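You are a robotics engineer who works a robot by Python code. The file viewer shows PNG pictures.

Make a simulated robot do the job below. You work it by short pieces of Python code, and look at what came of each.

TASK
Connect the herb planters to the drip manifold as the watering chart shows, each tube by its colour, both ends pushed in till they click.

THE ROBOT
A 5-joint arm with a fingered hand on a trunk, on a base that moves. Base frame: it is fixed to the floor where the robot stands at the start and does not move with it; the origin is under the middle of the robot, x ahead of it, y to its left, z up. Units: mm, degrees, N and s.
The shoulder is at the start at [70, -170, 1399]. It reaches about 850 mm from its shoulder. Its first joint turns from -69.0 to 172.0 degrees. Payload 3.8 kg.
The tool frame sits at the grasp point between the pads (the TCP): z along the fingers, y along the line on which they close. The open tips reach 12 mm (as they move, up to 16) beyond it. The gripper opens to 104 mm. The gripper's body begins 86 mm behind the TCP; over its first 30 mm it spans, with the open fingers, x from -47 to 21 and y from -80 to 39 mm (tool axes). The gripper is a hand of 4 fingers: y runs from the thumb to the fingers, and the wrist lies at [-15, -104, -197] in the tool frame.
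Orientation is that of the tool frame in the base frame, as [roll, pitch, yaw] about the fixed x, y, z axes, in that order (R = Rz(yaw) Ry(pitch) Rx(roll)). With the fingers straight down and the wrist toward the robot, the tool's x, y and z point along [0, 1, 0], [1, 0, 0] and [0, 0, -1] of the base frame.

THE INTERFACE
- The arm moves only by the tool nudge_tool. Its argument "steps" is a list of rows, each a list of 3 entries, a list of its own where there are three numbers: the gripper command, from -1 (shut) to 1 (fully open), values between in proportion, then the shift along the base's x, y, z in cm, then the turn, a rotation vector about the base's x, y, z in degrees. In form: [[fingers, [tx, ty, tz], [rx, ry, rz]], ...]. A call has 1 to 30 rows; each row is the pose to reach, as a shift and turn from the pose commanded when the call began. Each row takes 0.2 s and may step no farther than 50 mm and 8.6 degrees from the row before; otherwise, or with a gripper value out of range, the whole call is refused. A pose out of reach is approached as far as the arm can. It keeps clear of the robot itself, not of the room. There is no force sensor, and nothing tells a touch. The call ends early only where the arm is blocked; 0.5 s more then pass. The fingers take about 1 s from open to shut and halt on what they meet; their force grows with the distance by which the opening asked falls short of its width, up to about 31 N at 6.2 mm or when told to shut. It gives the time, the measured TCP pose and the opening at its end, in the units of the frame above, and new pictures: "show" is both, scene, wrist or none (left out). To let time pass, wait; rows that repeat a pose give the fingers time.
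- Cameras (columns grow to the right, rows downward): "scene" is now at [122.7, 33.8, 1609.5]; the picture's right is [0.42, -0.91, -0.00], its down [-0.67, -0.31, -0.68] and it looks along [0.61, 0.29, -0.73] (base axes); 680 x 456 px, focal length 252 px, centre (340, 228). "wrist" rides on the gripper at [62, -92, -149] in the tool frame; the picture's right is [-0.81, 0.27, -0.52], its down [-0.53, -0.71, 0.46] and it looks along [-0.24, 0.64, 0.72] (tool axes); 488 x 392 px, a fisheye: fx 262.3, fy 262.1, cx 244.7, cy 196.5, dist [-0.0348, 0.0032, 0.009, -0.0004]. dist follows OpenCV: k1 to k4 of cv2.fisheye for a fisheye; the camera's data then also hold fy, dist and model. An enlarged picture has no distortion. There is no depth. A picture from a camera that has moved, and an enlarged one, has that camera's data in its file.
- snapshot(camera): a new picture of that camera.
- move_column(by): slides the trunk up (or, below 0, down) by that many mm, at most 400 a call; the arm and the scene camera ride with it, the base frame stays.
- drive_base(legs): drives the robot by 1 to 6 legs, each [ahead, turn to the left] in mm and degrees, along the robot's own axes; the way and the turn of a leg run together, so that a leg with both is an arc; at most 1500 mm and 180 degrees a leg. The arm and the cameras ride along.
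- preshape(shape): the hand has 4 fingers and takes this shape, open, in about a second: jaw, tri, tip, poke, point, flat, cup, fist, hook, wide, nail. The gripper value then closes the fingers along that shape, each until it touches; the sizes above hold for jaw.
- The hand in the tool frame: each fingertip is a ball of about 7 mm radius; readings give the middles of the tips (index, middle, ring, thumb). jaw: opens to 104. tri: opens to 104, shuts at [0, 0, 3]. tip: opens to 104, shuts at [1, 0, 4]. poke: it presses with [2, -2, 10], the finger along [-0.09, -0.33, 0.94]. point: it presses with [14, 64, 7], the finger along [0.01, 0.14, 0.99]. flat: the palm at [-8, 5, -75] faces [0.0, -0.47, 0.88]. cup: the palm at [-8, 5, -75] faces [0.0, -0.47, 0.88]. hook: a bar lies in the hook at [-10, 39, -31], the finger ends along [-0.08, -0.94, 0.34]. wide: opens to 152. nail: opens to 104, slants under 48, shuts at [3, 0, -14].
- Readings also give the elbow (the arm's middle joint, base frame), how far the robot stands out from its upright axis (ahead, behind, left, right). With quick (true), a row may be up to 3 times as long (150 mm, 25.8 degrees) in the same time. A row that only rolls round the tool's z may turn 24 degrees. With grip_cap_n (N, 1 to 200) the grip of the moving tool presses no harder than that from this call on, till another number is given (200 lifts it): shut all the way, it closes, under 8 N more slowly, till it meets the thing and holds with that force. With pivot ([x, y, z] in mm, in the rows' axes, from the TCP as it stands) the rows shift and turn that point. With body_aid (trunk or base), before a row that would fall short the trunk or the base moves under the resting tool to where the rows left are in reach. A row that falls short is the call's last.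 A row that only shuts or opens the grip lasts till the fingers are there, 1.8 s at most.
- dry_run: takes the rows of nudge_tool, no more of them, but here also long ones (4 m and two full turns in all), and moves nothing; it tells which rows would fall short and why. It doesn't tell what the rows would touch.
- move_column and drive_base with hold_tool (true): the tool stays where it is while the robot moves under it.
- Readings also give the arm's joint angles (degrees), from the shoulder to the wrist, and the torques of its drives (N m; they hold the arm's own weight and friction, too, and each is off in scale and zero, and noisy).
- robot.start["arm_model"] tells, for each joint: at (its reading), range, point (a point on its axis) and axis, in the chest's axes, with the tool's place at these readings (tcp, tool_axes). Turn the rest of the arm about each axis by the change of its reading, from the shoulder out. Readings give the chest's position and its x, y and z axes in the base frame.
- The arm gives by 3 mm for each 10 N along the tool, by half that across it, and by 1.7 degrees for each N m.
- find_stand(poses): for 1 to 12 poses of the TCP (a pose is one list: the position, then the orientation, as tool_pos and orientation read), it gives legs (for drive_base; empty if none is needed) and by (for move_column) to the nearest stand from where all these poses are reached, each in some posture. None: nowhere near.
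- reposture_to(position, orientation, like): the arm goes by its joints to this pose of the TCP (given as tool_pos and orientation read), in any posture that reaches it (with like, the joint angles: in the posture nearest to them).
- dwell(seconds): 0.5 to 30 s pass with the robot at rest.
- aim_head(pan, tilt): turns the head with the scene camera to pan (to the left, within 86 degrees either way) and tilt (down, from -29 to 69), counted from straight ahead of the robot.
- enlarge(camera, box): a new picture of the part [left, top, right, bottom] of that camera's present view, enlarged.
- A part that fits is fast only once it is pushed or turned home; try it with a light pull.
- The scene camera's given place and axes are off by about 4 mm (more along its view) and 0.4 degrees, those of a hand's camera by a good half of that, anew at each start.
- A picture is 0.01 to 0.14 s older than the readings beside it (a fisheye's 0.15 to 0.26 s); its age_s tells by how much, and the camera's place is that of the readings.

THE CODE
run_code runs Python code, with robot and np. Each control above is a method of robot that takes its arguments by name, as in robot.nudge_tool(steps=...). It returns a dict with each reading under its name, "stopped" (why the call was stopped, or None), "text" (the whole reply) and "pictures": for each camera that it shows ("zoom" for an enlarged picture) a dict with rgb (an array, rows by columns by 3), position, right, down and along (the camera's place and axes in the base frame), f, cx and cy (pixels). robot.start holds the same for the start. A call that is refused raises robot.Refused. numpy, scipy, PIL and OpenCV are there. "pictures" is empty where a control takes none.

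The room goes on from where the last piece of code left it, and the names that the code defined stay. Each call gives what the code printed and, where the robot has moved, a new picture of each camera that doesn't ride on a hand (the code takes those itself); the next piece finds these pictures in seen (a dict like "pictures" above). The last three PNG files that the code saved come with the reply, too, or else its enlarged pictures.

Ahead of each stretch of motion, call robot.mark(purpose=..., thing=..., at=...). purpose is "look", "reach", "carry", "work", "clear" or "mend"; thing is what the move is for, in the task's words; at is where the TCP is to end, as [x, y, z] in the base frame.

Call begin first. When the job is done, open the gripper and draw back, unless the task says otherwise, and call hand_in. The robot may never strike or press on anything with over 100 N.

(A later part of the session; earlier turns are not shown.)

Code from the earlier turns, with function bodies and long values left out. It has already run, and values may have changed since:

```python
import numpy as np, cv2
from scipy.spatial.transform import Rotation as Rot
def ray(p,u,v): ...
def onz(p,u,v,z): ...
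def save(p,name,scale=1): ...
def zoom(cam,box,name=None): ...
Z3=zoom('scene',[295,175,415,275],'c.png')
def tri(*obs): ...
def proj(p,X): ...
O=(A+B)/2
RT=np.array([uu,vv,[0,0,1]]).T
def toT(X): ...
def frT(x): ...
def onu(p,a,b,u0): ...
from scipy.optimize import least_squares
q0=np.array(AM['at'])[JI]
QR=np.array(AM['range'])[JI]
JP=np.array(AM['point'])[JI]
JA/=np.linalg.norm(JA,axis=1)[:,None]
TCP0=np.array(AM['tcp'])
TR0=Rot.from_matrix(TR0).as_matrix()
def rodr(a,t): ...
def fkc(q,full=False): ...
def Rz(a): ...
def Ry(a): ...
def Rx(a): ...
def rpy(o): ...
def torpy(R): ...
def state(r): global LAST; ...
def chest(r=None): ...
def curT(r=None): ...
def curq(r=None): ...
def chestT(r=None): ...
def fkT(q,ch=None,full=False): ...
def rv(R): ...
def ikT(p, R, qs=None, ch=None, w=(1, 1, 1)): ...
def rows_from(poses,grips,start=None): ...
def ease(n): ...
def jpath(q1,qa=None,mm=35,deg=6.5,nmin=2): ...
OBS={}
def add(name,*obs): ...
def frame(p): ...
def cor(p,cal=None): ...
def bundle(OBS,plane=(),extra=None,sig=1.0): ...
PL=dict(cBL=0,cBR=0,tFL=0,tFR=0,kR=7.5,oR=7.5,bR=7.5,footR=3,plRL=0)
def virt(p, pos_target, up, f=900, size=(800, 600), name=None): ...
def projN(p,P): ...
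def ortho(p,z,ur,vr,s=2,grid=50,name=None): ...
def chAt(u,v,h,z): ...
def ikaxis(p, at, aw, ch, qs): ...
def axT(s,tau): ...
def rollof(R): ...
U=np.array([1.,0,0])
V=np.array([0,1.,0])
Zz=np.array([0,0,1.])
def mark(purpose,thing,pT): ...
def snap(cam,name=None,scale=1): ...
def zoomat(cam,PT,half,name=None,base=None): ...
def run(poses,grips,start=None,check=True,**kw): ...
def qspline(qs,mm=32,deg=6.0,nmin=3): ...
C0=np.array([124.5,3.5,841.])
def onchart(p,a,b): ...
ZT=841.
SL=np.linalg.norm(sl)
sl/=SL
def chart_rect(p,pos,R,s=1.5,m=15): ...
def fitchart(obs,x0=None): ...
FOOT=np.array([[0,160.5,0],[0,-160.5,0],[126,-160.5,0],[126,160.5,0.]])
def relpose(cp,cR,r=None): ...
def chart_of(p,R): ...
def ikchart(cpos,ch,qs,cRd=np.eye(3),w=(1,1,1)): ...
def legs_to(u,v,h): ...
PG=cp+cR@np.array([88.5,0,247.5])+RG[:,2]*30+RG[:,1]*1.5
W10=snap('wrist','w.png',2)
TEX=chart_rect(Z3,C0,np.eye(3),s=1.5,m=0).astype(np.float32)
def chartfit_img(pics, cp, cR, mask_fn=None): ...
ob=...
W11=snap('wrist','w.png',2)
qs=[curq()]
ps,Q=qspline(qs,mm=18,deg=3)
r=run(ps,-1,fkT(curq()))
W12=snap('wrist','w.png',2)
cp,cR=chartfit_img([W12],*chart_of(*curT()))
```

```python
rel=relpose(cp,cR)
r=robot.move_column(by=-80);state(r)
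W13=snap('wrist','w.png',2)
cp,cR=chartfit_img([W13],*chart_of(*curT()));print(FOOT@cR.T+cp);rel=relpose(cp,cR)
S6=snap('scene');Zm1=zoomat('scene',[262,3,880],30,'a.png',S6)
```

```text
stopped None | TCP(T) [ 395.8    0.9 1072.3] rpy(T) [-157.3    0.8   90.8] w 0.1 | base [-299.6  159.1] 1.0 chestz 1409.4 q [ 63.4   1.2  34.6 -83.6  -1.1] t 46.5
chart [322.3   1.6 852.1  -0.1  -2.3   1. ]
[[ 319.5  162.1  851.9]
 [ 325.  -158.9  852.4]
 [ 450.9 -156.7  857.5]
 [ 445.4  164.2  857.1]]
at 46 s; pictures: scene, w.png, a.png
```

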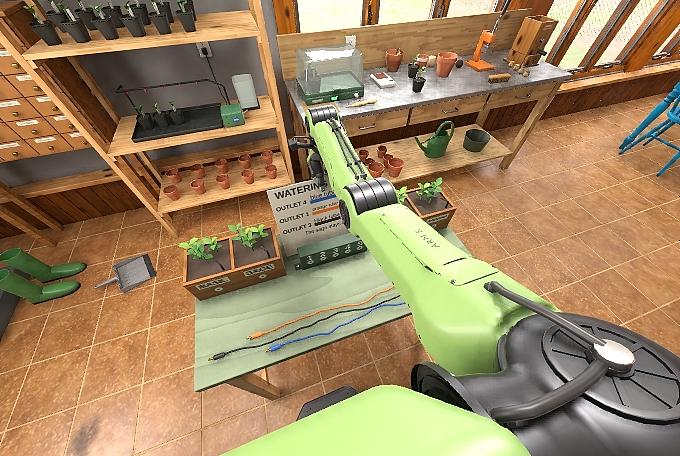

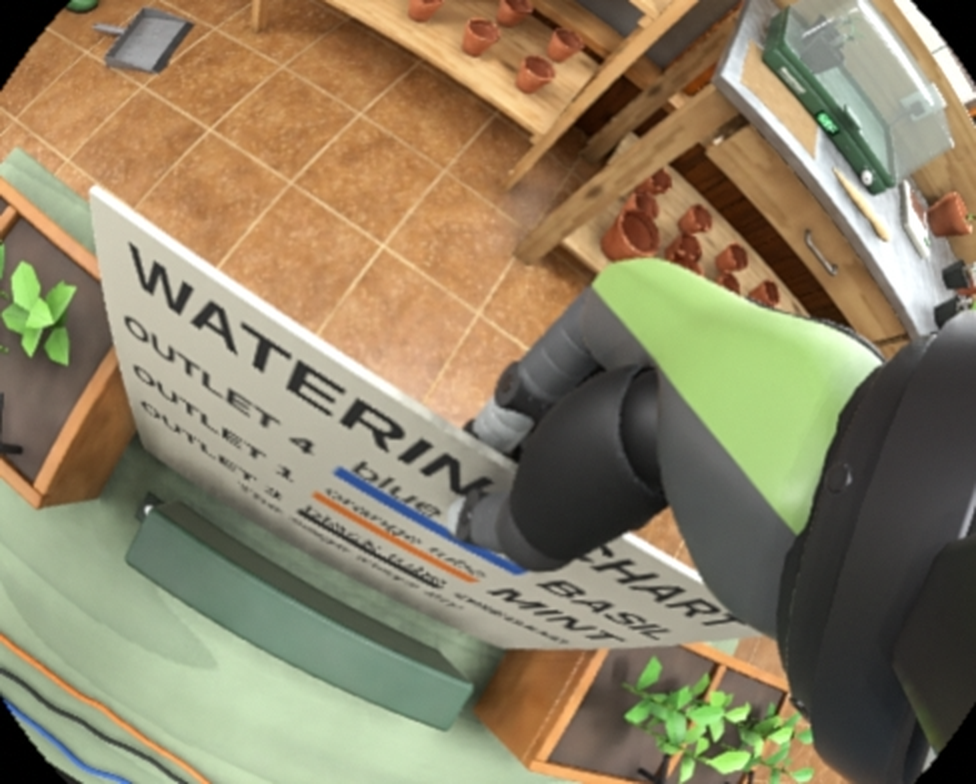

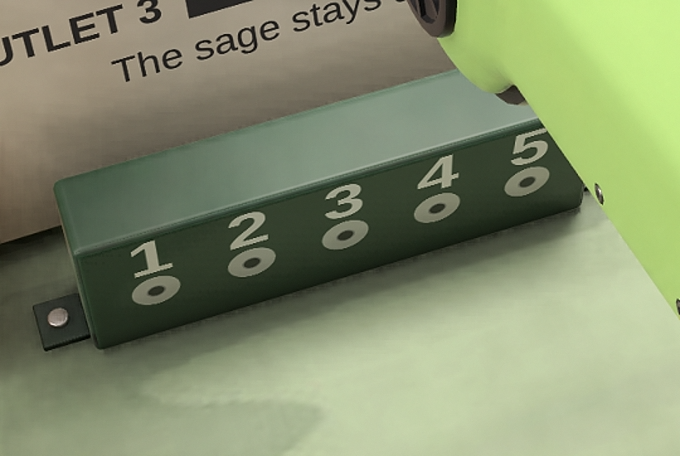

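```python
q1,e1,e2=ikchart(np.array([315,2,840.3]),chestT(),curq(),Ry(-0.7));print(q1,e2)
ps,Q=qspline([curq(),q1],mm=5,deg=1,nmin=4)
r=run(ps,-1,fkT(curq()));print(r['joint torques'])
W14=snap('wrist')
cp,cR=chartfit_img([W14],*chart_of(*curT()));print(FOOT@cR.T+cp)
```

```text
[ 66.7   1.3  25.1 -79.1  -0.2] [ 0.1 -0.   0. ]
stopped None | TCP(T) [ 394.6   -0.3 1061. ] rpy(T) [-155.8    0.5   89.9] w 0.1 | base [-299.6  159.1] 1.0 chestz 1408.7 q [ 66.2   1.3  26.4 -79.6  -0.1] t 47.6
[17.58, 1.22, 0.0, 4.55, 0.03, 0.09, 0.03]
chart [316.3   1.7 840.8  -0.   -1.3   0.1]
[[ 316.   162.2  840.8]
 [ 316.7 -158.8  840.9]
 [ 442.7 -158.5  843.7]
 [ 442.   162.5  843.5]]
at 48 s; pictures: scene
```

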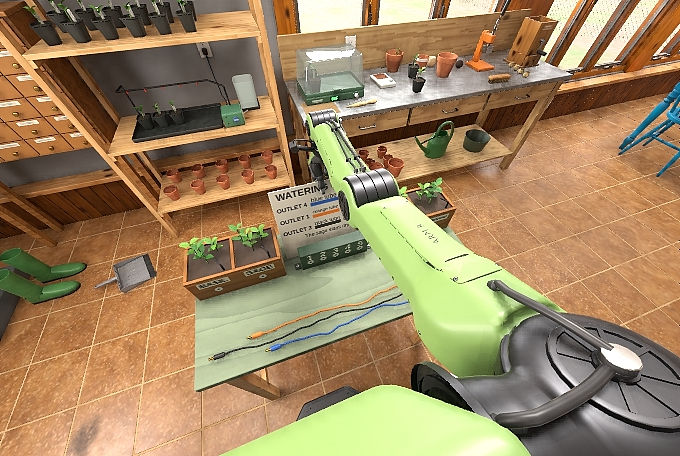

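```python
p,R=curT()
mark('clear','watering chart',[250,0,1150])
r=robot.nudge_tool(steps=[[0.1,[0,0,0],[0,0,0]]]);state(r)
qs=[curq()]
for t,Rt in ((p+[8,0,40],Ry(-2)@R),(p+[0,0,78],Ry(-5)@R),(p+[-70,0,92],Ry(-10)@R),(np.array([250,0,1145.]),Ry(-17)@R)):
    q,e1,e2=ikT(t,Rt,qs[-1]);qs.append(q);print(q,e2)
ps,Q=qspline(qs,mm=35,deg=6)
r=run(ps,0.1,fkT(curq()))
r=robot.preshape(shape='tip');state(r);print(r['fingertips'])
W15=snap('wrist','w.png',2);S7=snap('scene');Zh=zoomat('scene',curT()[0]+[0,0,40],50,'a.png',S7)
cp,cR=chartfit_img([W15],np.array([316,2,841.]),np.eye(3));CPARK=(cp,cR)
```

```text
stopped None | TCP(T) [ 394.9   -1.5 1062.5] rpy(T) [-156.     0.7   90. ] w 56.9 | base [-299.6  159.1] 1.0 chestz 1408.7 q [ 66.5   1.4  26.  -79.5  -0.4] t 49.2
[ 66.9   1.4  33.1 -85.2  -0.2] [ 0.  -0.1  0.1]
[ 62.6   1.4  49.7 -94.6  -0.2] [ 0.  -0.2  0.1]
[  47.4    1.6   84.9 -109.6    0.1] [ 0.  -0.5  0.3]
[  33.     1.7  111.4 -114.7    0.6] [ 0.  -0.7  0.4]
stopped None | TCP(T) [ 249.2   -0.7 1142. ] rpy(T) [-172.4    1.    89.2] w 57.2 | base [-299.6  159.1] 1.0 chestz 1409.6 q [  32.7    1.6  111.4 -114.7    0.7] t 51.6
stopped None | TCP(T) [ 248.9   -0.6 1142.2] rpy(T) [-172.2    1.    89.5] w 97.4 | base [-299.6  159.1] 1.0 chestz 1409.6 q [  32.7    1.6  111.3 -114.7    0.7] t 52.5
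[[0.1, 57.3, 3.3], [-8.9, -4.1, -43.5], [-24.9, -7.5, -55.4], [0.0, -58.8, 1.8]]
chart [319.6   3.  840.5   0.1   0.1   0. ]
at 53 s; pictures: scene, w.png, a.png
```

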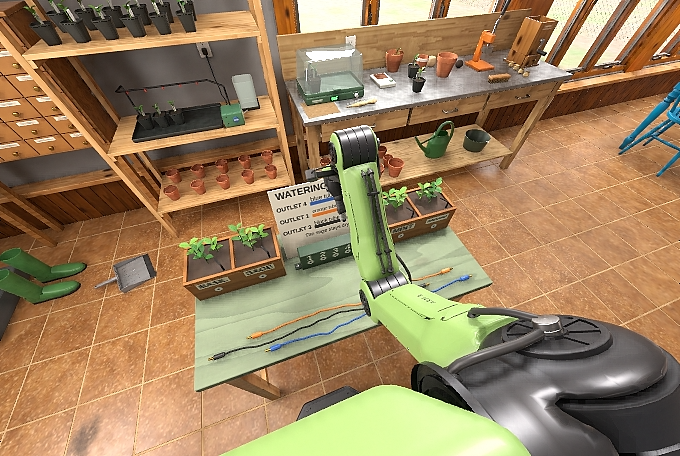

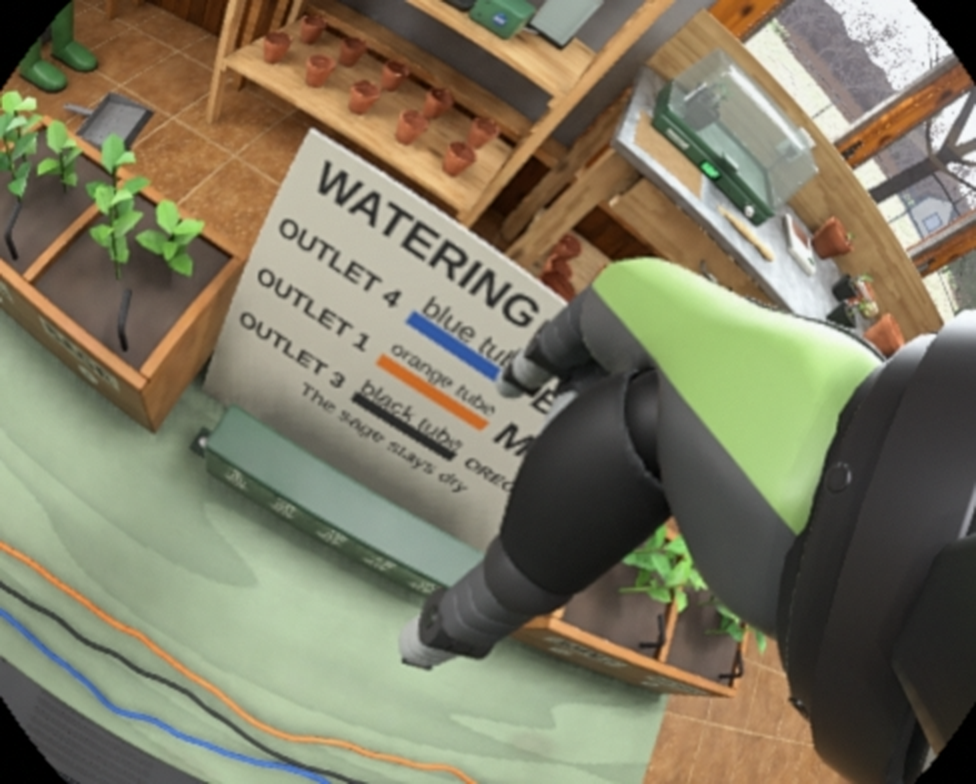

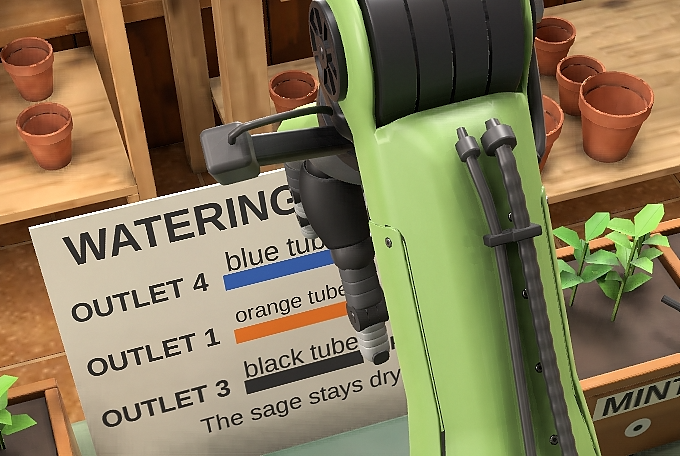

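```python
Zm2=zoomat('scene',[262,3,880],26,'a.png',S7)
Zm3=zoomat('wrist',[262,40,880],50,'b.png',W15)
ortho(W15,ZT+3,(0,330),(-470,470),1.2,name='c.png');
```

```text
at 53 s; pictures: a.png, b.png, c.png
```

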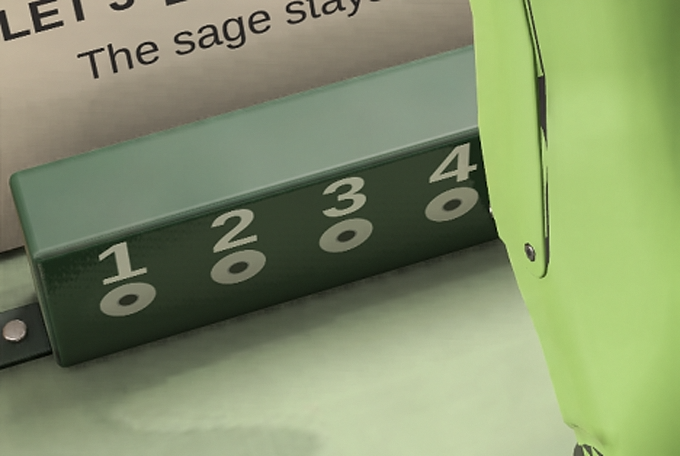

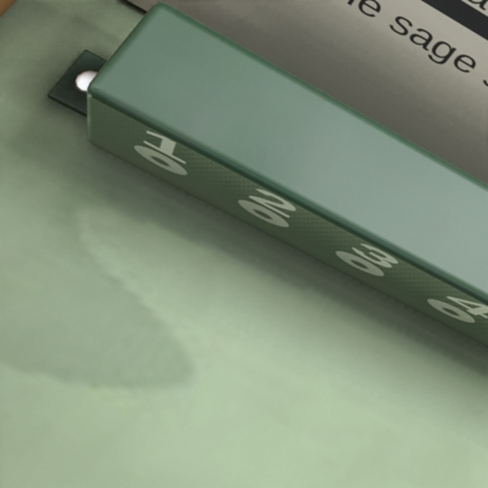

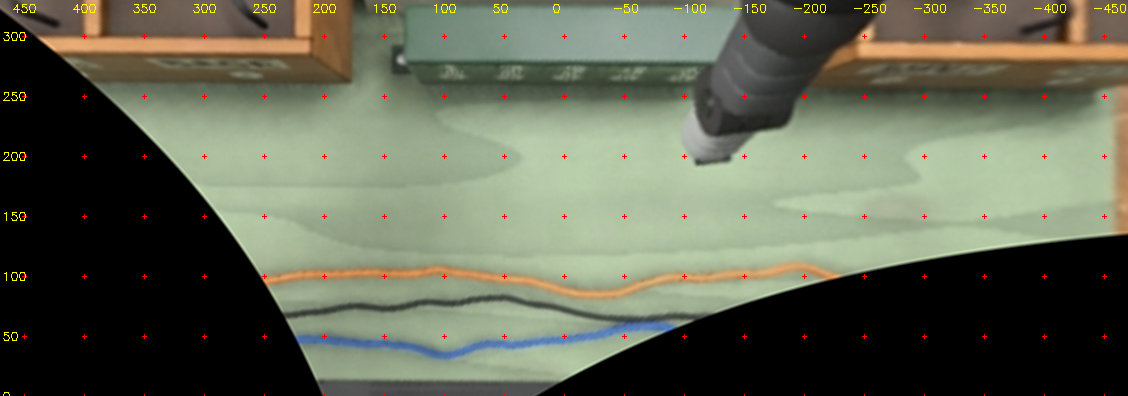

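```python
for n,a,b,c_ in [('o1',(156,290),(128,299),(161,158)),('o2',(252,262.3),(238,267),(263.5,212.5)),('o3',(345,235),(346,235),(360,263)),('o4',(437,208),(452,204.5),(451,310.5))]:
    add(n,(Zm1,*a),(Zm2,*b),(Zm3,*c_))
X=bundle(OBS,PL)
for n in ('o1','o2','o3','o4','basil','sage','mint','oreg'): print(n,toT(X[n]),[round(float(np.linalg.norm(proj(cor(p),X[n])-[a,b])),1) for p,a,b in OBS[n]])
# closed-form: for a full tool pose and a shoulder place, the heading that the robot needs
AXT=TR0.T@JA[4]; WRT=TR0.T@(JP[3]-TCP0); print(AXT,WRT)
def toolR(a,tau,roll):
    # plug axis a (horizontal unit), index toward the tip, fingers tilted tau toward the tip, rolled about a (+: index finger lower than thumb)
    z0=-Zz; y0=np.cross(z0,a); R=np.array([a,y0,z0]).T
    return R@Rx(roll)@Ry(-tau)
R=toolR(U,25,30);print(R@axT(1,25),rollof(R))
def bestq(p,a,tau,ch,seeds):
    out=[]
    for s in seeds:
        q,e=ikaxis(p,axT(1,tau),a,ch,np.array(s,float))
        if e<0.3:
            R=fkT(q,ch)[1];y0=np.cross(-Zz,a);ro=np.degrees(np.arctan2(-R[2,1],R[:,1]@y0));out.append((ro,q))
    return out
```

```text
cost 12.847608126201404 cal [-0.69, 2.36, 2.31, 0.16, -0.0, 0.17, 0.85, 0.33, 2.68, 0.05, 0.02, -0.0] ztable 840.735599494587
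o1 [260.3  89.3 877.6] [0.3, 0.7, 1.0]
o2 [259.5  45.2 878.3] [0.3, 0.3, 0.2]
o3 [258.8   1.4 879.3] [0.6, 0.5, 0.2]
o4 [258.3 -42.5 879.7] [0.2, 0.2, 0.0]
basil [259.5 383.1 880. ] [0.2, 0.6, 0.5]
sage [260.4 248.3 878.4] [0.4, 0.5, 0.5, 0.4, 0.7]
mint [ 261.5 -247.3  875. ] [0.2, 0.3, 0.2, 0.1]
oreg [ 264.  -385.9  871.9] [0.0, 0.0]
[-0.   0.6  0.8] [ -15.  -104.4 -197.2]
[ 0.6  0.4 -0.7] 29.999999999999996
at 53 s; pictures: none, as the robot has not moved
```

```python
SH=np.array([69.9,-169.4,0.1]);L1=np.linalg.norm(JP[2]-SH);L2=np.linalg.norm(JP[3]-JP[2])
d1=np.arctan2((JP[2]-SH)[0],-(JP[2]-SH)[2])-np.radians(q0[0]);d2=np.arctan2((JP[3]-JP[2])[0],-(JP[3]-JP[2])[2])-np.radians(q0[0]+q0[2])
d3=np.arctan2(JA[4][0],-JA[4][2])-np.radians(q0[0]+q0[2]+q0[3])
print(L1,L2,np.degrees([d1,d2,d3]))
def aik(P,R,st):
    # P (...,3), R (...,3,3), st=(u,v,h,z); returns q and out-of-plane error (deg)
    C=Rz(st[2]);Rc=np.einsum('ji,...jk->...ik',C,R);Pc=(P-np.array([st[0],st[1],st[3]]))@C
    W=Pc+Rc@WRT-SH;a=Rc@AXT;D2=(W**2).sum(-1)
    with np.errstate(invalid='ignore'):
        q4=np.arccos((D2-L1**2-L2**2)/(2*L1*L2))+d1-d2
        A=L1*np.sin(d1)+L2*np.sin(q4+d2);B=L1*np.cos(d1)+L2*np.cos(q4+d2)
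        q2=np.arcsin(-W[...,1]/B)
    q1=np.arctan2(W[...,0],-W[...,2])-np.arctan2(A,B*np.cos(q2))
    e=np.stack([np.cos(q1),0*q1,np.sin(q1)],-1);d=np.stack([np.sin(q1)*np.cos(q2),-np.sin(q2),-np.cos(q1)*np.cos(q2)],-1);n=np.cross(e,d)
    err=np.arcsin((a*n).sum(-1));th=np.arctan2((a*e).sum(-1),(a*d).sum(-1));q6=(th-q4-d3+np.pi)%(2*np.pi)-np.pi
    x=Rc[...,0];q7=np.arctan2((np.cross(n,x)*a).sum(-1),(n*x).sum(-1))
    return np.degrees(np.stack([q1,q2,q4,q6,q7],-1)),np.degrees(err)
qq=np.array([20,10,70,-80,120.]);P,R=fkT(qq,chAt(-300,100,10,1400));print(aik(P,R,(-300,100,10,1400)))
ROLLS=np.arange(-30,61,2.)
_cache={}
def solve(p,a,tau,st,marg=2):
    key=(tuple(np.round(a,3)),tau)
    if key not in _cache: _cache[key]=np.array([toolR(a,tau,r_) for r_ in ROLLS])
    Rs=_cache[key];q,e=aik(np.broadcast_to(p,(len(ROLLS),3)),Rs,st);out=[]
    for i in np.where(e[:-1]*e[1:]<0)[0]:
        t=e[i]/(e[i]-e[i+1]);qi=q[i]+t*(q[i+1]-q[i])
        if abs(q[i,4]-q[i+1,4])<90 and np.all(qi>QR[:,0]+[marg,marg,20,marg,marg]) and np.all(qi<QR[:,1]-marg): out.append((ROLLS[i]+2*t,qi))
    return out
PICK=dict(oL=([95,294,849],V),kL=([73,400,849],V),bL=([44,249,849],V),oR=([94,-334,849],-V),kR=([70,-228,849],-V),bR=([50,-378,849],-V))
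SOCK=dict(oL=[260,89.3,878],kL=[260,1.4,878],bL=[260,383,878],oR=[260,-246.5,878],kR=[260,-382,878],bR=[260,-42.5,878])
import itertools,time
t0=time.time();RES={}
for tau in (20,):
  for st in itertools.product((-300,-250,-200),range(-350,601,50),range(-60,61,5),(1320,1400,1480)):
    for n in PICK:
        s1=[s for s in solve(np.array(PICK[n][0],float),PICK[n][1],tau,st) if abs(s[0])<8]
        if s1:
            s2=solve(np.array(SOCK[n],float)-[22,0,0],U,tau,st)
            RES.setdefault(n,[]).append((st,s1[0],s2[0] if s2 else None))
print(time.time()-t0)
for n in RES:
    both=[x for x in RES[n] if x[2] and -5<x[2][0]<42]
    print(n,len(RES[n]),len(both))
    for st,a,b in (both if both else RES[n])[::max(1,len(both if both else RES[n])//14)]: print('   ',st,round(a[0]),a[1].round(0),b and round(b[0]),b and b[1].round(0))
```

```text
340.8200404905791 285.0176485763645 [ 5. -6.  0.]
(array([ 20.,  10.,  70., -80., 120.]), np.float64(-0.0031730689435784513))
11.328510046005249
bR 11 0
    (-300, -300, -15, 1480) 1 [ 26. -16.  34. -99. 170.] None None
    (-300, -200, -20, 1480) 4 [ 29. -10.  33. -99. 160.] None None
    (-300, -50, -25, 1400) 2 [  38.   -1.   35. -113.  149.] None None
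    (-250, -250, -15, 1480) 1 [  14.  -11.   56. -109.  164.] None None
    (-250, -100, -25, 1480) 6 [  24.   -3.   43. -104.  150.] None None
    (-250, 50, -30, 1400) 6 [  41.    5.   32. -108.  137.] None None
    (-200, -300, -10, 1480) 0 [   2.  -13.   71. -112.  168.] None None
    (-200, -100, -25, 1480) 4 [  15.   -1.   57. -110.  149.] None None
    (-200, -50, -25, 1480) -2 [  26.    2.   37. -106.  147.] None None
    (-200, 0, -30, 1480) 6 [  30.    4.   33. -100.  140.] None None
    (-200, 100, -30, 1400) 4 [  41.   11.   29. -108.  132.] 59 [ 41. -19.  29. -93.  60.]
oR 5 0
    (-300, -200, -20, 1400) -2 [  38.  -16.   29. -111.  169.] None None
    (-250, -250, -15, 1480) 1 [  25.  -15.   36. -101.  169.] None None
    (-250, -150, -20, 1480) 4 [  27.   -9.   37. -101.  160.] None None
    (-200, -50, -25, 1480) 5 [  25.   -3.   42. -104.  149.] None None
    (-200, 100, -30, 1400) 6 [  41.    6.   32. -108.  137.] None None
kR 8 1
    (-200, -150, -10, 1480) 4 [   3.  -13.   71. -110.  168.] 40 [ 31.   2.  41. -88.  66.]
bL 129 7
    (-300, 600, -5, 1320) -3 [-24.  30. 122. -58.  11.] 38 [  44.    3.   51. -111.   70.]
    (-300, 600, 0, 1400) 5 [-23.  27. 107. -55.  10.] 35 [ 42.   7.  38. -96.  73.]
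    (-300, 600, 5, 1400) 6 [-28.  33. 108. -54.  19.] 30 [  37.   11.   47. -100.   76.]
    (-300, 600, 10, 1400) 8 [-33.  38. 109. -54.  30.] 26 [  32.   15.   54. -103.   80.]
    (-250, 600, -10, 1400) 4 [-23.  19. 110. -52.  -4.] 42 [  38.   -0.   46. -100.   67.]
    (-250, 600, -5, 1400) 7 [-26.  24. 111. -55.   4.] 38 [  33.    4.   55. -104.   70.]
    (-200, 600, -10, 1400) 7 [-30.  23. 115. -53.  -1.] 41 [  26.    1.   66. -108.   67.]
oL 46 7
    (-300, 550, 20, 1320) 7 [-32.  41. 127. -77.  40.] -2 [  20.   44.   58. -102.   79.]
    (-300, 600, 15, 1320) 3 [-34.  47. 123. -67.  43.] 7 [ 34.  43.  39. -91.  66.]
    (-300, 600, 20, 1320) 4 [-43.  57. 124. -66.  58.] -3 [ 23.  47.  48. -94.  75.]
    (-250, 600, 0, 1320) 8 [-20.  25. 125. -76.   7.] 21 [ 44.  32.  38. -94.  55.]
    (-250, 600, 5, 1320) 6 [-28.  33. 127. -73.  20.] 12 [ 33.  37.  52. -98.  62.]
    (-250, 600, 10, 1320) 6 [-34.  41. 128. -71.  33.] 3 [  24.   41.   60. -100.   70.]
    (-250, 600, 15, 1320) 7 [-42.  50. 129. -69.  47.] -5 [  15.   45.   64. -101.   78.]
kL 1 0
    (-200, 600, -30, 1480) -6 [-25. -18.  89. -18. -51.] None None
at 53 s; pictures: none, as the robot has not moved
```

```python
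t0=time.time();RES={}
for tau in (22,):
  for st3 in itertools.product((-500,-450,-400,-350,-300,-250),range(-400,751,50),range(-50,51,5)):
    for n in PICK:
        for z in (1280,1380,1480):
            st=(*st3,z)
            s1=[s for s in solve(np.array(PICK[n][0],float),PICK[n][1],tau,st) if abs(s[0])<8]
            if s1:
                s2=solve(np.array(SOCK[n],float)-[22,0,0],U,tau,st)
                RES.setdefault(n,[]).append((st,s1[0],s2[0] if s2 else None))
print(time.time()-t0)
for n in RES:
    both=[x for x in RES[n] if x[2] and -5<x[2][0]<45]
    print(n,len(RES[n]),len(both))
    for st,a,b in (both if both else RES[n])[::max(1,len(both if both else RES[n])//14)]: print('   ',st,round(a[0]),a[1].round(0),b and round(b[0]),b and b[1].round(0))
```

```text
23.379003286361694
bL 627 45
    (-450, 400, 45, 1280) -3 [-44.  62. 129. -87.  83.] 14 [  54.   33.   27. -109.   93.]
    (-400, 500, 15, 1280) 6 [-14.  33. 125. -87.  22.] 31 [  57.   13.   31. -107.   81.]
    (-400, 500, 40, 1380) 8 [-48.  54. 112. -64.  72.] 8 [  39.   31.   32. -101.   95.]
    (-400, 550, 35, 1380) 7 [-49.  57. 108. -58.  72.] 12 [ 41.  31.  28. -97.  89.]
    (-350, 600, 0, 1280) -5 [-21.  37. 124. -65.  19.] 37 [  56.    8.   34. -108.   70.]
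    (-350, 650, 5, 1280) -5 [-36.  62. 121. -55.  50.] 31 [  52.   16.   41. -110.   68.]
    (-350, 700, 5, 1280) -3 [-45.  79. 114. -46.  68.] 31 [  56.   21.   32. -105.   64.]
    (-300, 600, 5, 1380) 8 [-27.  34. 113. -60.  19.] 31 [  38.   11.   49. -105.   74.]
    (-300, 650, 10, 1380) 6 [-39.  50. 109. -49.  41.] 23 [  33.   19.   53. -105.   75.]
    (-300, 700, 5, 1380) 1 [-36.  51. 102. -39.  39.] 27 [ 41.  19.  40. -98.  68.]
    (-300, 750, 5, 1380) 0 [-38.  57.  95. -29.  45.] 27 [ 47.  23.  26. -90.  64.]
    (-250, 650, -5, 1380) 2 [-30.  35. 111. -47.  15.] 36 [  35.    8.   54. -106.   66.]
    (-250, 700, -10, 1380) -8 [-29.  38. 103. -30.  16.] 38 [ 44.   8.  37. -98.  60.]
    (-250, 700, 5, 1380) 7 [-45.  56. 107. -41.  44.] 22 [  27.   20.   64. -108.   72.]
    (-250, 750, 0, 1380) 1 [-40.  56.  99. -30.  41.] 26 [  34.   20.   51. -102.   65.]
oL 593 16
    (-450, 300, 50, 1280) 6 [  -8.   38.  116. -103.   49.] -5 [  35.   51.   31. -107.   88.]
    (-450, 350, 45, 1280) 4 [-11.  39. 117. -99.  47.] 3 [ 42.  51.  23. -99.  81.]
    (-400, 450, 30, 1280) 7 [-12.  35. 122. -96.  33.] 7 [  41.   46.   35. -101.   73.]
    (-400, 450, 35, 1280) 2 [-23.  44. 126. -91.  49.] -2 [  31.   49.   41. -104.   79.]
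    (-400, 500, 35, 1280) -2 [-37.  59. 126. -81.  69.] 1 [ 37.  53.  26. -93.  73.]
    (-350, 500, 25, 1280) 6 [-22.  39. 129. -91.  37.] 0 [  29.   46.   53. -108.   75.]
    (-350, 550, 25, 1280) 0 [-36.  56. 129. -78.  58.] 1 [ 32.  49.  42. -99.  71.]
    (-300, 550, 15, 1280) 7 [-24.  36. 132. -88.  27.] 6 [  30.   42.   57. -108.   68.]
    (-300, 550, 20, 1280) 5 [-33.  47. 134. -84.  44.] -3 [  21.   47.   63. -109.   76.]
    (-300, 600, 15, 1280) 1 [-36.  54. 131. -73.  49.] 6 [ 35.  45.  45. -99.  64.]
    (-300, 600, 20, 1280) 2 [-49.  69. 131. -72.  71.] -4 [  23.   49.   54. -101.   73.]
    (-250, 600, 0, 1280) 7 [-19.  26. 132. -84.   7.] 22 [  46.   34.   42. -102.   52.]
    (-250, 600, 5, 1280) 5 [-28.  37. 134. -79.  22.] 12 [  35.   38.   56. -105.   59.]
    (-250, 600, 10, 1280) 5 [-36.  47. 135. -77.  38.] 3 [  25.   43.   64. -107.   67.]
    (-250, 650, 5, 1280) 1 [-38.  56. 131. -66.  44.] 16 [ 45.  41.  35. -94.  51.]
    (-250, 650, 10, 1280) 4 [-49.  71. 131. -66.  65.] 3 [ 29.  46.  52. -99.  62.]
kL 296 0
    (-500, 400, 50, 1280) 5 [  -4.   38.  111. -101.   47.] None None
    (-500, 600, 40, 1380) 1 [-22.  45.  96. -64.  54.] None None
    (-500, 700, 15, 1380) 5 [  5.  27.  82. -60.  11.] None None
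    (-500, 750, 25, 1380) -5 [-16.  46.  84. -44.  42.] None None
    (-450, 550, 40, 1380) 8 [-20.  38. 103. -77.  47.] None None
    (-450, 650, 40, 1380) 2 [-38.  53. 102. -60.  68.] None None
    (-450, 700, 50, 1480) 7 [-38.  45.  72. -37.  69.] None None
    (-400, 500, 45, 1280) 3 [-29.  46. 131. -98.  61.] None None
    (-400, 650, 45, 1380) 6 [-53.  59. 108. -61.  83.] None None
    (-400, 750, 20, 1380) 1 [-27.  46. 100. -52.  42.] None None
    (-350, 700, 10, 1280) 0 [-21.  39. 126. -76.  26.] None None
    (-300, 600, 40, 1280) 8 [-60.  66. 141. -87.  89.] None None
    (-300, 750, -20, 1280) -7 [ -7.   5. 120. -65. -24.] None None
    (-250, 750, -50, 1480) 1 [  2. -19.  67. -32. -63.] None None
    (-250, 750, 5, 1280) 3 [-41.  57. 133. -68.  45.] None None
bR 7 0
    (-350, -150, -25, 1380) 3 [  41.  -11.   32. -113.  158.] None None
    (-300, -300, -15, 1480) 7 [  20.  -15.   47. -101.  166.] None None
    (-300, -250, -20, 1480) 3 [ 30. -14.  29. -97. 163.] None None
    (-300, 0, -30, 1380) 6 [  46.   -1.   26. -108.  142.] None None
    (-250, -300, -15, 1480) -3 [  18.  -15.   46. -108.  168.] None None
    (-250, -250, -20, 1480) -8 [  30.  -13.   23. -102.  166.] None None
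    (-250, 50, -30, 1380) 4 [  42.    6.   32. -113.  137.] None None
kR 4 0
    (-350, -50, -25, 1380) 4 [  44.  -16.   26. -108.  162.] None None
    (-300, -100, -20, 1480) 8 [ 29. -14.  33. -95. 162.] None None
    (-250, -150, -15, 1480) 1 [  19.  -15.   46. -105.  168.] None None
    (-250, -100, -20, 1480) -4 [  30.  -13.   25. -100.  165.] None None
oR 3 0
    (-250, -250, -15, 1480) 7 [  18.  -15.   50. -102.  165.] None None
    (-250, -200, -20, 1480) 2 [ 29. -13.  31. -99. 163.] None None
    (-250, 50, -30, 1380) 6 [  45.    0.   28. -109.  141.] None None
at 53 s; pictures: none, as the robot has not moved
```

```python
def margin(q):
    return min(q[0]+66,q[1]+23,(q[2]-22),144-q[2],q[3]+115,172-abs(q[4]),90-q[1])
def best(p,a,tau,u,v,rr,hs,zs):
    out=[]
    for h in hs:
        for z in zs:
            for ro,q in solve(np.array(p,float),a,tau,(u,v,h,z)):
                if rr[0]<=ro<=rr[1]: out.append((h,z,ro,q,margin(q)))
    return out
t0=time.time()
tau=25
for names,us,vs,hs in ((('oL','kL','bL'),(-420,-370,-320),(350,400,450,500),range(-20,62,2)),(('oR','kR','bR'),(-300,-260,-220,-180),(-150,-100,-50,0,50),range(-46,40,2))):
  for u in us:
    for v in vs:
        o=[]
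        for n in names:
            A=best(*PICK[n],tau,u,v,(-6,6),hs,range(1240,1490,40))
            B=best(np.array(SOCK[n])-[22,0,0],U,tau,u,v,(0,38),hs,range(1240,1490,40))
            for L in (A,B):
                if L:
                    b=max(L,key=lambda x:x[4]);o.append('%s h%d..%d(%d) z%d m%.0f'%(n,min(x[0] for x in L),max(x[0] for x in L),b[0],b[1],b[4]))
                else: o.append(n+' --')
        print(u,v,' | '.join(o))
print(time.time()-t0)
```

```text
-420 350 oL h46..60(60) z1360 m27 | oL h26..44(34) z1280 m9 | kL -- | kL h36..38(38) z1240 m9 | bL h42..60(60) z1360 m20 | bL h30..40(38) z1280 m4
-420 400 oL h38..60(54) z1360 m31 | oL h32..40(40) z1280 m8 | kL h58..60(60) z1320 m13 | kL -- | bL h34..60(44) z1320 m20 | bL h24..54(46) z1320 m6
-420 450 oL h32..60(44) z1360 m35 | oL h38..38(38) z1240 m4 | kL h48..60(60) z1360 m25 | kL -- | bL h26..56(36) z1320 m22 | bL h22..50(40) z1320 m7
-420 500 oL h24..60(38) z1360 m36 | oL -- | kL h40..60(54) z1360 m29 | kL -- | bL h16..48(26) z1320 m25 | bL h20..48(38) z1320 m8
-370 350 oL h52..60(60) z1320 m18 | oL h6..38(28) z1360 m13 | kL -- | kL h14..34(28) z1320 m13 | bL h54..60(54) z1280 m5 | bL h10..44(34) z1360 m8
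-370 400 oL h42..60(58) z1360 m22 | oL h10..34(34) z1360 m13 | kL -- | kL h22..32(26) z1280 m13 | bL h46..52(46) z1280 m6 | bL h10..50(28) z1360 m9
-370 450 oL h34..60(44) z1320 m20 | oL h16..32(30) z1320 m14 | kL h56..60(60) z1280 m9 | kL h28..32(28) z1240 m12 | bL h28..44(36) z1280 m8 | bL h8..48(40) z1400 m11
-370 500 oL h24..54(36) z1320 m22 | oL h22..32(28) z1280 m13 | kL h44..60(56) z1320 m16 | kL -- | bL h16..34(24) z1280 m12 | bL h4..44(38) z1400 m12
-320 350 oL h60..60(60) z1280 m6 | oL h-2..34(34) z1440 m17 | kL -- | kL h-2..34(28) z1400 m18 | bL -- | bL h12..52(22) z1400 m13
-320 400 oL h52..60(52) z1280 m6 | oL h-2..34(20) z1400 m17 | kL -- | kL h4..28(22) z1360 m17 | bL -- | bL h10..48(32) z1440 m14
-320 450 oL h44..52(44) z1280 m7 | oL h0..28(28) z1400 m17 | kL -- | kL h10..26(20) z1320 m17 | bL -- | bL h6..46(26) z1440 m15
-320 500 oL h28..42(34) z1280 m9 | oL h6..30(24) z1360 m18 | kL h60..60(60) z1280 m3 | kL h18..22(22) z1280 m17 | bL -- | bL h4..44(24) z1440 m16
-300 -150 oR h-26..-26(-26) z1400 m5 | oR h6..38(16) z1440 m17 | kR h-22..-20(-20) z1440 m4 | kR h-2..36(18) z1440 m18 | bR -- | bR h16..38(24) z1400 m14
-300 -100 oR -- | oR h2..38(16) z1440 m17 | kR h-26..-22(-22) z1440 m7 | kR h-4..36(24) z1440 m19 | bR -- | bR h14..38(16) z1400 m15
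-300 -50 oR -- | oR h0..38(16) z1440 m18 | kR h-26..-26(-26) z1440 m7 | kR h-4..30(14) z1400 m17 | bR -- | bR h12..38(24) z1440 m16
-300 0 oR -- | oR h-2..36(20) z1440 m18 | kR h-28..-28(-28) z1400 m3 | kR h-4..30(22) z1400 m19 | bR -- | bR h8..38(20) z1440 m16
-300 50 oR -- | oR h-4..36(26) z1440 m19 | kR -- | kR h2..26(18) z1360 m18 | bR -- | bR h6..38(16) z1440 m17
-260 -150 oR h-26..-26(-26) z1440 m4 | oR h6..38(16) z1480 m20 | kR h-20..-18(-18) z1480 m7 | kR h-4..34(18) z1480 m21 | bR -- | bR h18..38(22) z1440 m18
-260 -100 oR -- | oR h2..38(14) z1480 m21 | kR h-22..-22(-22) z1480 m9 | kR h-6..30(22) z1480 m22 | bR h-28..-28(-28) z1440 m4 | bR h16..38(30) z1480 m19
-260 -50 oR -- | oR h-2..36(16) z1480 m21 | kR h-24..-24(-24) z1440 m4 | kR h-8..28(12) z1440 m21 | bR -- | bR h12..38(22) z1480 m20
-260 0 oR -- | oR h-4..32(18) z1480 m22 | kR -- | kR h-8..28(20) z1440 m22 | bR h-32..-32(-32) z1400 m5 | bR h8..38(18) z1480 m20
-260 50 oR -- | oR h-6..30(26) z1480 m22 | kR -- | kR h-8..24(14) z1400 m21 | bR h-32..-32(-32) z1360 m1 | bR h6..38(16) z1480 m20
-220 -150 oR -- | oR h6..38(6) z1480 m19 | kR h-18..-16(-16) z1480 m7 | kR h-4..32(4) z1480 m22 | bR h-26..-26(-26) z1480 m6 | bR h20..38(24) z1480 m19
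-220 -100 oR h-26..-26(-26) z1440 m1 | oR h2..36(2) z1480 m21 | kR h-20..-20(-20) z1480 m6 | kR h-6..28(6) z1480 m23 | bR h-28..-28(-28) z1480 m11 | bR h16..38(18) z1480 m19
-220 -50 oR -- | oR h-2..34(2) z1480 m22 | kR h-24..-24(-24) z1480 m4 | kR h-10..26(12) z1480 m24 | bR h-28..-28(-28) z1440 m3 | bR h14..38(14) z1480 m19
-220 0 oR -- | oR h-4..30(4) z1480 m22 | kR h-26..-26(-26) z1480 m10 | kR h-12..24(22) z1480 m25 | bR -- | bR h10..38(10) z1480 m19
-220 50 oR -- | oR h-8..28(8) z1480 m23 | kR -- | kR h-12..22(12) z1440 m24 | bR h-34..-32(-34) z1400 m6 | bR h6..38(6) z1480 m19
-180 -150 oR -- | oR h6..34(6) z1480 m14 | kR h-16..-16(-16) z1480 m2 | kR h-6..30(-4) z1480 m20 | bR -- | bR h22..38(22) z1480 m16
-180 -100 oR h-26..-26(-26) z1480 m7 | oR h2..36(2) z1480 m16 | kR -- | kR h-8..26(-6) z1480 m22 | bR h-30..-28(-30) z1480 m5 | bR h18..38(18) z1480 m16
-180 -50 oR -- | oR h-2..32(-2) z1480 m18 | kR -- | kR h-12..24(-2) z1480 m24 | bR h-32..-28(-30) z1480 m9 | bR h14..38(14) z1480 m15
-180 0 oR h-30..-28(-28) z1440 m5 | oR h-6..28(-6) z1480 m21 | kR h-26..-26(-26) z1480 m4 | kR h-14..20(4) z1480 m26 | bR h-34..-28(-28) z1440 m3 | bR h10..36(10) z1480 m14
-180 50 oR -- | oR h-10..26(-4) z1480 m23 | kR h-28..-28(-28) z1480 m6 | kR h-16..18(16) z1480 m28 | bR h-34..-34(-34) z1440 m2 | bR h6..34(6) z1480 m15
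30.302013397216797
at 53 s; pictures: none, as the robot has not moved
```

```python
for tau in (20,25):
 for (u,v) in ((-390,420),(-380,440),(-370,460),(-390,460),(-360,480)):
  for z in (1240,1280):
    o=[]
    for n in ('oL','kL'):
        A=best(*PICK[n],tau,u,v,(-6,6),range(10,70,1),[z]);B=best(np.array(SOCK[n])-[22,0,0],U,tau,u,v,(-3,38),range(0,50,1),[z])
        for L in (A,B):
            o.append('%s h%d(r%.0f)..%d(r%.0f) m%.0f'%(n,L[0][0],L[0][2],L[-1][0],L[-1][2],max(x[4] for x in L)) if L else n+' --')
    print(tau,u,v,z,' | '.join(o))
```

```text
20 -390 420 1240 oL h32(r5)..45(r-6) m12 | oL h13(r28)..21(r15) m9 | kL h52(r3)..62(r-5) m4 | kL h24(r12)..30(r-2) m13
20 -390 420 1280 oL h35(r6)..54(r-5) m18 | oL h16(r24)..33(r-3) m12 | kL h53(r6)..69(r-5) m11 | kL h27(r9)..32(r-3) m16
20 -380 440 1240 oL h29(r5)..43(r-6) m12 | oL h11(r29)..20(r14) m9 | kL h49(r4)..57(r-2) m4 | kL h22(r16)..28(r-1) m14
20 -380 440 1280 oL h32(r6)..50(r-3) m17 | oL h14(r26)..31(r-3) m12 | kL h52(r5)..69(r-4) m10 | kL h26(r8)..30(r-2) m16
20 -370 460 1240 oL h25(r6)..41(r-5) m12 | oL h10(r28)..20(r11) m10 | kL h46(r5)..50(r2) m4 | kL h22(r11)..27(r-2) m15
20 -370 460 1280 oL h29(r6)..47(r-2) m16 | oL h13(r25)..29(r-2) m13 | kL h50(r6)..67(r-3) m9 | kL h25(r7)..28(r-1) m16
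20 -390 460 1240 oL h25(r5)..39(r-6) m15 | oL h17(r24)..31(r-3) m10 | kL h44(r5)..58(r-6) m6 | kL h29(r5)..31(r-2) m14
20 -390 460 1280 oL h28(r5)..47(r-4) m20 | oL h21(r17)..32(r-3) m14 | kL h48(r5)..67(r-5) m12 | kL h34(r-2)..34(r-2) m2
20 -360 480 1240 oL h22(r5)..38(r-4) m11 | oL h9(r28)..20(r9) m10 | kL h44(r5)..44(r5) m2 | kL h21(r10)..25(r-1) m16
20 -360 480 1280 oL h26(r5)..43(r-1) m16 | oL h12(r24)..27(r-2) m14 | kL h49(r5)..63(r-1) m8 | kL h24(r6)..27(r-2) m16
25 -390 420 1240 oL h37(r5)..48(r-6) m11 | oL h20(r25)..26(r13) m7 | kL -- | kL h31(r10)..34(r-1) m12
25 -390 420 1280 oL h40(r6)..58(r-6) m17 | oL h24(r19)..36(r-3) m11 | kL h57(r6)..69(r-4) m8 | kL h37(r-1)..37(r-1) m2
25 -380 440 1240 oL h34(r5)..47(r-6) m10 | oL h18(r26)..24(r13) m8 | kL h63(r-5)..64(r-5) m2 | kL h30(r6)..32(r-0) m13
25 -380 440 1280 oL h38(r5)..54(r-4) m16 | oL h22(r20)..34(r-3) m11 | kL h56(r5)..69(r-4) m9 | kL h35(r-0)..35(r-0) m2
25 -370 460 1240 oL h31(r5)..45(r-6) m10 | oL h17(r25)..23(r12) m7 | kL h55(r1)..56(r0) m2 | kL h29(r5)..31(r-2) m14
25 -370 460 1280 oL h35(r6)..51(r-3) m15 | oL h20(r21)..32(r-3) m12 | kL h54(r6)..69(r-3) m9 | kL h34(r-2)..34(r-2) m4
25 -390 460 1240 oL h30(r5)..42(r-5) m13 | oL h25(r17)..34(r-2) m9 | kL h50(r3)..60(r-5) m4 | kL --
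25 -390 460 1280 oL h34(r5)..51(r-5) m18 | oL h29(r12)..35(r-2) m13 | kL h52(r5)..69(r-6) m11 | kL --
25 -360 480 1240 oL h28(r5)..42(r-5) m10 | oL h16(r24)..23(r9) m8 | kL -- | kL h28(r4)..29(r-0) m14
25 -360 480 1280 oL h33(r5)..47(r-1) m14 | oL h19(r20)..30(r-2) m12 | kL h53(r6)..67(r-2) m8 | kL --
at 53 s; pictures: none, as the robot has not moved
```

```python
mark('reach','orange tube, left end',[95,294,850])
l=legs_to(-372,462,29);print(l)
l=[[0,l[0][1]],l[1],l[2]]
r=robot.drive_base(legs=l);state(r)
r=robot.aim_head(pan=-50,tilt=50);state(r)
c,C=chestT();print(c,rv(C))
```

```text
[[0.0, 102.5], [310.8, 0.0], [0.0, -74.4]]
stopped None | TCP(T) [ 187.4  581.  1142. ] rpy(T) [-172.4    1.   117.5] w 103.9 | base [-371.4  464.9] 29.0 chestz 1409.5 q [  32.7    1.6  111.4 -114.8    0.7] t 62.3
stopped None | TCP(T) [ 187.4  580.8 1142. ] rpy(T) [-172.4    1.   117.5] w 103.9 | base [-371.4  464.9] 29.0 chestz 1409.5 q [  32.7    1.6  111.4 -114.8    0.7] t 63.7
[-371.6  463.1 1409.5] [ 0.  0. 29.]
at 64 s; pictures: scene
```

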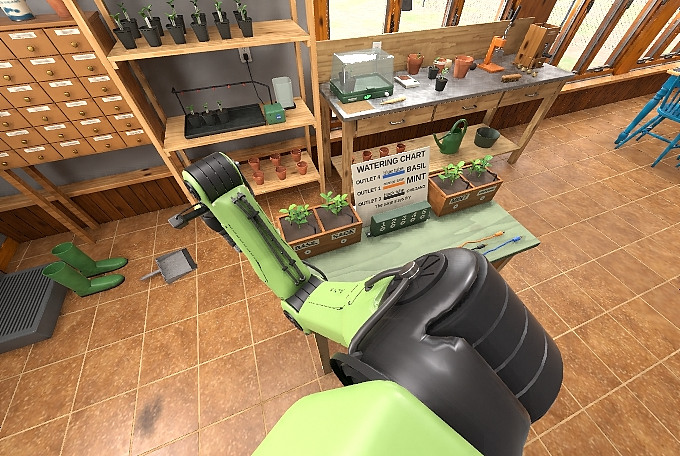

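```python
BOX={'table':([9,-465,800],[442,467,841]),'plL':([257,176,841],[402,452,954]),'plR':([257,-452,841],[402,-174,954]),'plantsL':([285,185,954],[400,460,1055]),'plantsR':([285,-460,954],[400,-185,1055]),'man':([260,-120,841],[304,127,915]),'chart':([345,-158,915],[410,164,1090])}
HS=[([0,14,3],7,'tipI'),([0,-14,3],7,'tipT'),([3,30,-18],9,'idx'),([8,40,-50],12,'idx2'),([0,-28,-20],10,'th'),([0,-40,-55],17,'th2'),([-9,22,-21],9,'midk'),([-27,22,-22],9,'ringk'),([-9,-2,-42],8,'mid'),([-26,-5,-53],8,'ring'),([-12,10,-80],35,'palm'),([-13,-40,-110],35,'palm2'),([-15,-75,-155],42,'wr1'),([-15,-104,-197],50,'wrist'),([66,-97,-157],26,'cam'),([30,-85,-150],14,'camarm')]
def clear(q,ch=None,skip=('tipI','tipT')):
    P,R,pts=fkT(q,ch,True);sp=[(P+R@np.array(c,float),r,n) for c,r,n in HS if n not in skip]
    for t in (0,.25,.5,.75): sp.append((pts[2]+t*(pts[3]-pts[2]),55,'fore'))
    out=(1e9,)
    for c,r,n in sp:
        for b,(lo,hi) in BOX.items():
            d=np.linalg.norm(np.maximum(np.maximum(np.array(lo)-c,c-np.array(hi)),0))-r
            if d<out[0]: out=(round(float(d),1),n,b)
    return out
PIN=np.array([0.5,0,3.5])   # middle between the pads in the tool frame
def ikpick(pc,a,tau,qs,ch=None,wr=1.0,wy=1.0,wt=1.0):
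    ch=ch or chestT();Rd=toolR(a,tau,0);y0=np.cross(-Zz,a)
    def f(q):
        P,Q=fkT(q,ch);e=rv(Q@Rd.T);return np.r_[(P+Q@PIN-pc)*10,wr*(e@a),wy*e[2],wt*(e@y0)]
    s=least_squares(f,np.clip(qs,QR[:,0]+1.1,QR[:,1]-1.1),bounds=(QR[:,0]+1,QR[:,1]-1));return s.x,s.fun[:3]/10,s.fun[3:]/[wr,wy,wt]
def ikplug(ptool,atool,pw,aw,qs,ch=None):
    ch=ch or chestT()
    def f(q):
        P,Q=fkT(q,ch);return np.r_[P+Q@ptool-pw,200*(Q@atool-aw)]
    s=least_squares(f,np.clip(qs,QR[:,0]+.6,QR[:,1]-.6),bounds=(QR[:,0]+.5,QR[:,1]-.5));return s.x,round(float(np.linalg.norm(s.fun)),2)
for z in (1250,1275,1300):
  ch=(np.array([c[0],c[1],z]),C)
  for tau in (22,25):
    q,e1,e2=ikpick(np.array([95,292,849.]),V,tau,np.array([-20,35,125,-90,35.]),ch);print(z,tau,q,e2,clear(q,ch))
    at=fkT(q,ch)[1].T@V
    for d in (40,0):
        q2,e=ikplug(PIN,at,np.array([241-d,89.3,878]),U,np.array([30,45,50,-100,75.]),ch);print('     ',q2,e,round(rollof(fkT(q2,ch)[1])),clear(q2,ch))
```

```text
1250 22 [-20.9  42.  133.8 -95.   43.2] [1.5 0.5 1.6] (17.5, 'idx', 'table')
      [  20.    48.6   65.4 -114.5   81.4] 25.2 -7 (-34.4, 'wrist', 'plantsL')
      [  28.2   48.    58.2 -113.5   78. ] 0.0 -2 (-38.0, 'wrist', 'plantsL')
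1250 25 [-19.5  40.9 133.4 -96.7  40.2] [2.8 1.  3.3] (16.6, 'idx', 'table')
      [  21.4   48.4   63.4 -114.5   79.3] 24.72 -6 (-39.3, 'wrist', 'plantsL')
      [  29.4   47.9   56.4 -113.3   76. ] 0.0 -1 (-37.0, 'wrist', 'plantsL')
1275 22 [-21.8  40.3 130.  -90.2  42.7] [2.8 0.9 2.8] (17.0, 'idx', 'table')
      [  16.3   47.4   68.5 -114.5   85.7] 10.26 -9 (-26.0, 'cam', 'plantsL')
      [  26.7   46.7   56.5 -109.7   80.2] 0.0 -3 (-37.3, 'wrist', 'plantsL')
1275 25 [-20.6  39.2 129.5 -91.8  39.9] [4.  1.3 4.5] (16.1, 'idx', 'table')
      [  17.3   47.3   67.  -114.5   83.8] 10.07 -8 (-26.0, 'cam', 'plantsL')
      [  27.9   46.6   54.7 -109.4   78.2] 0.0 -1 (-36.4, 'wrist', 'plantsL')
1300 22 [-22.4  38.3 125.9 -85.5  41.8] [4.  1.2 4. ] (16.6, 'idx', 'table')
      [  14.3   46.1   68.8 -113.    88.5] 0.0 -9 (-26.0, 'cam', 'plantsL')
      [  25.7   45.3   54.1 -105.4   82. ] 0.0 -2 (-35.9, 'wrist', 'plantsL')
1300 25 [-21.1  37.4 125.5 -87.2  39.1] [5.2 1.6 5.7] (15.7, 'idx', 'table')
      [  15.2   46.    67.5 -113.    86.7] 0.0 -8 (-26.0, 'cam', 'plantsL')
      [  26.9   45.3   52.2 -105.1   80. ] 0.0 -1 (-35.1, 'wrist', 'plantsL')
at 64 s; pictures: none, as the robot has not moved
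```

```python
def toolR(a,tau,roll):
    z0=-Zz; y0=np.cross(z0,a); R=np.array([a,y0,z0]).T
    return R@Rx(roll)@Ry(tau)
_cache.clear()
R=toolR(U,25,30);print(R@axT(1,25),rollof(R),R@WRT)
def scan(names,us,vs,hs,tau,zs=range(1200,1490,40),pr=(-6,6),ir=(-3,38)):
  for u in us:
    for v in vs:
        o=[]
        for n in names:
            A=best(*PICK[n],tau,u,v,pr,hs,zs)
            B=best(np.array(SOCK[n])-[22,0,0],U,tau,u,v,ir,hs,zs)
            for L in (A,B):
                if L:
                    b=max(L,key=lambda x:x[4]);o.append('%s h%d..%d(%d) z%d m%.0f'%(n,min(x[0] for x in L),max(x[0] for x in L),b[0],b[1],b[4]))
                else: o.append(n+' --')
        print(u,v,' | '.join(o))
scan(('oL','kL','bL'),(-450,-372,-300),(160,260,360,463),range(-60,70,2),25)
```

```text
[1. 0. 0.] 29.999999999999996 [-96.9   4.2 201.5]
-450 160 oL h2..68(60) z1480 m51 | oL h12..66(26) z1400 m41 | kL h46..68(66) z1400 m50 | kL h2..58(24) z1400 m42 | bL h8..60(54) z1480 m46 | bL h48..68(48) z1320 m26
-450 260 oL h42..62(48) z1480 m49 | oL h0..58(26) z1400 m42 | kL h2..68(60) z1480 m49 | kL h-14..52(34) z1400 m43 | bL h38..54(40) z1480 m45 | bL h36..68(38) z1360 m33
-450 360 oL h36..58(44) z1480 m44 | oL h-14..52(34) z1400 m42 | kL h38..60(48) z1480 m48 | kL h-18..42(32) z1360 m42 | bL h28..50(40) z1480 m38 | bL h24..68(32) z1400 m39
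-450 463 oL h30..56(44) z1480 m39 | oL h-18..40(18) z1320 m42 | kL h36..56(42) z1480 m43 | kL h-10..32(20) z1280 m40 | bL h22..48(38) z1480 m35 | bL h12..64(26) z1400 m41
-372 160 oL h4..64(50) z1400 m40 | oL h12..64(28) z1440 m40 | kL h58..68(66) z1280 m18 | kL h0..58(26) z1480 m43 | bL h12..52(42) z1400 m34 | bL h50..68(52) z1320 m18
-372 260 oL h6..52(44) z1480 m43 | oL h-2..56(24) z1480 m44 | kL h8..64(40) z1320 m25 | kL h-16..50(18) z1440 m48 | bL h32..44(36) z1480 m39 | bL h40..68(42) z1400 m26
-372 360 oL h32..50(36) z1480 m40 | oL h-16..50(20) z1440 m48 | kL h30..50(46) z1480 m41 | kL h-30..44(12) z1400 m48 | bL h24..44(32) z1480 m34 | bL h26..68(32) z1440 m35
-372 463 oL h20..46(36) z1480 m34 | oL h-34..42(16) z1400 m48 | kL h30..48(34) z1480 m39 | kL h-30..38(16) z1360 m47 | bL h16..40(32) z1480 m29 | bL h12..64(28) z1440 m40
-300 160 oL h10..14(14) z1480 m5 | oL h14..64(26) z1440 m38 | kL -- | kL h0..60(22) z1480 m42 | bL h18..26(26) z1480 m15 | bL h56..68(58) z1320 m10
-300 260 oL h12..44(42) z1480 m37 | oL h-2..60(22) z1480 m43 | kL -- | kL h-18..54(18) z1480 m47 | bL h28..38(34) z1480 m32 | bL h44..68(46) z1360 m19
-300 360 oL h26..42(32) z1480 m34 | oL h-20..52(18) z1480 m48 | kL h26..42(38) z1440 m33 | kL h-34..46(10) z1440 m51 | bL h20..38(28) z1480 m28 | bL h30..68(34) z1400 m30
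-300 463 oL h14..40(32) z1480 m28 | oL h-36..44(10) z1440 m52 | kL h26..40(30) z1480 m33 | kL h-48..38(8) z1400 m53 | bL h6..36(28) z1480 m23 | bL h12..62(26) z1440 m39
at 64 s; pictures: none, as the robot has not moved
```

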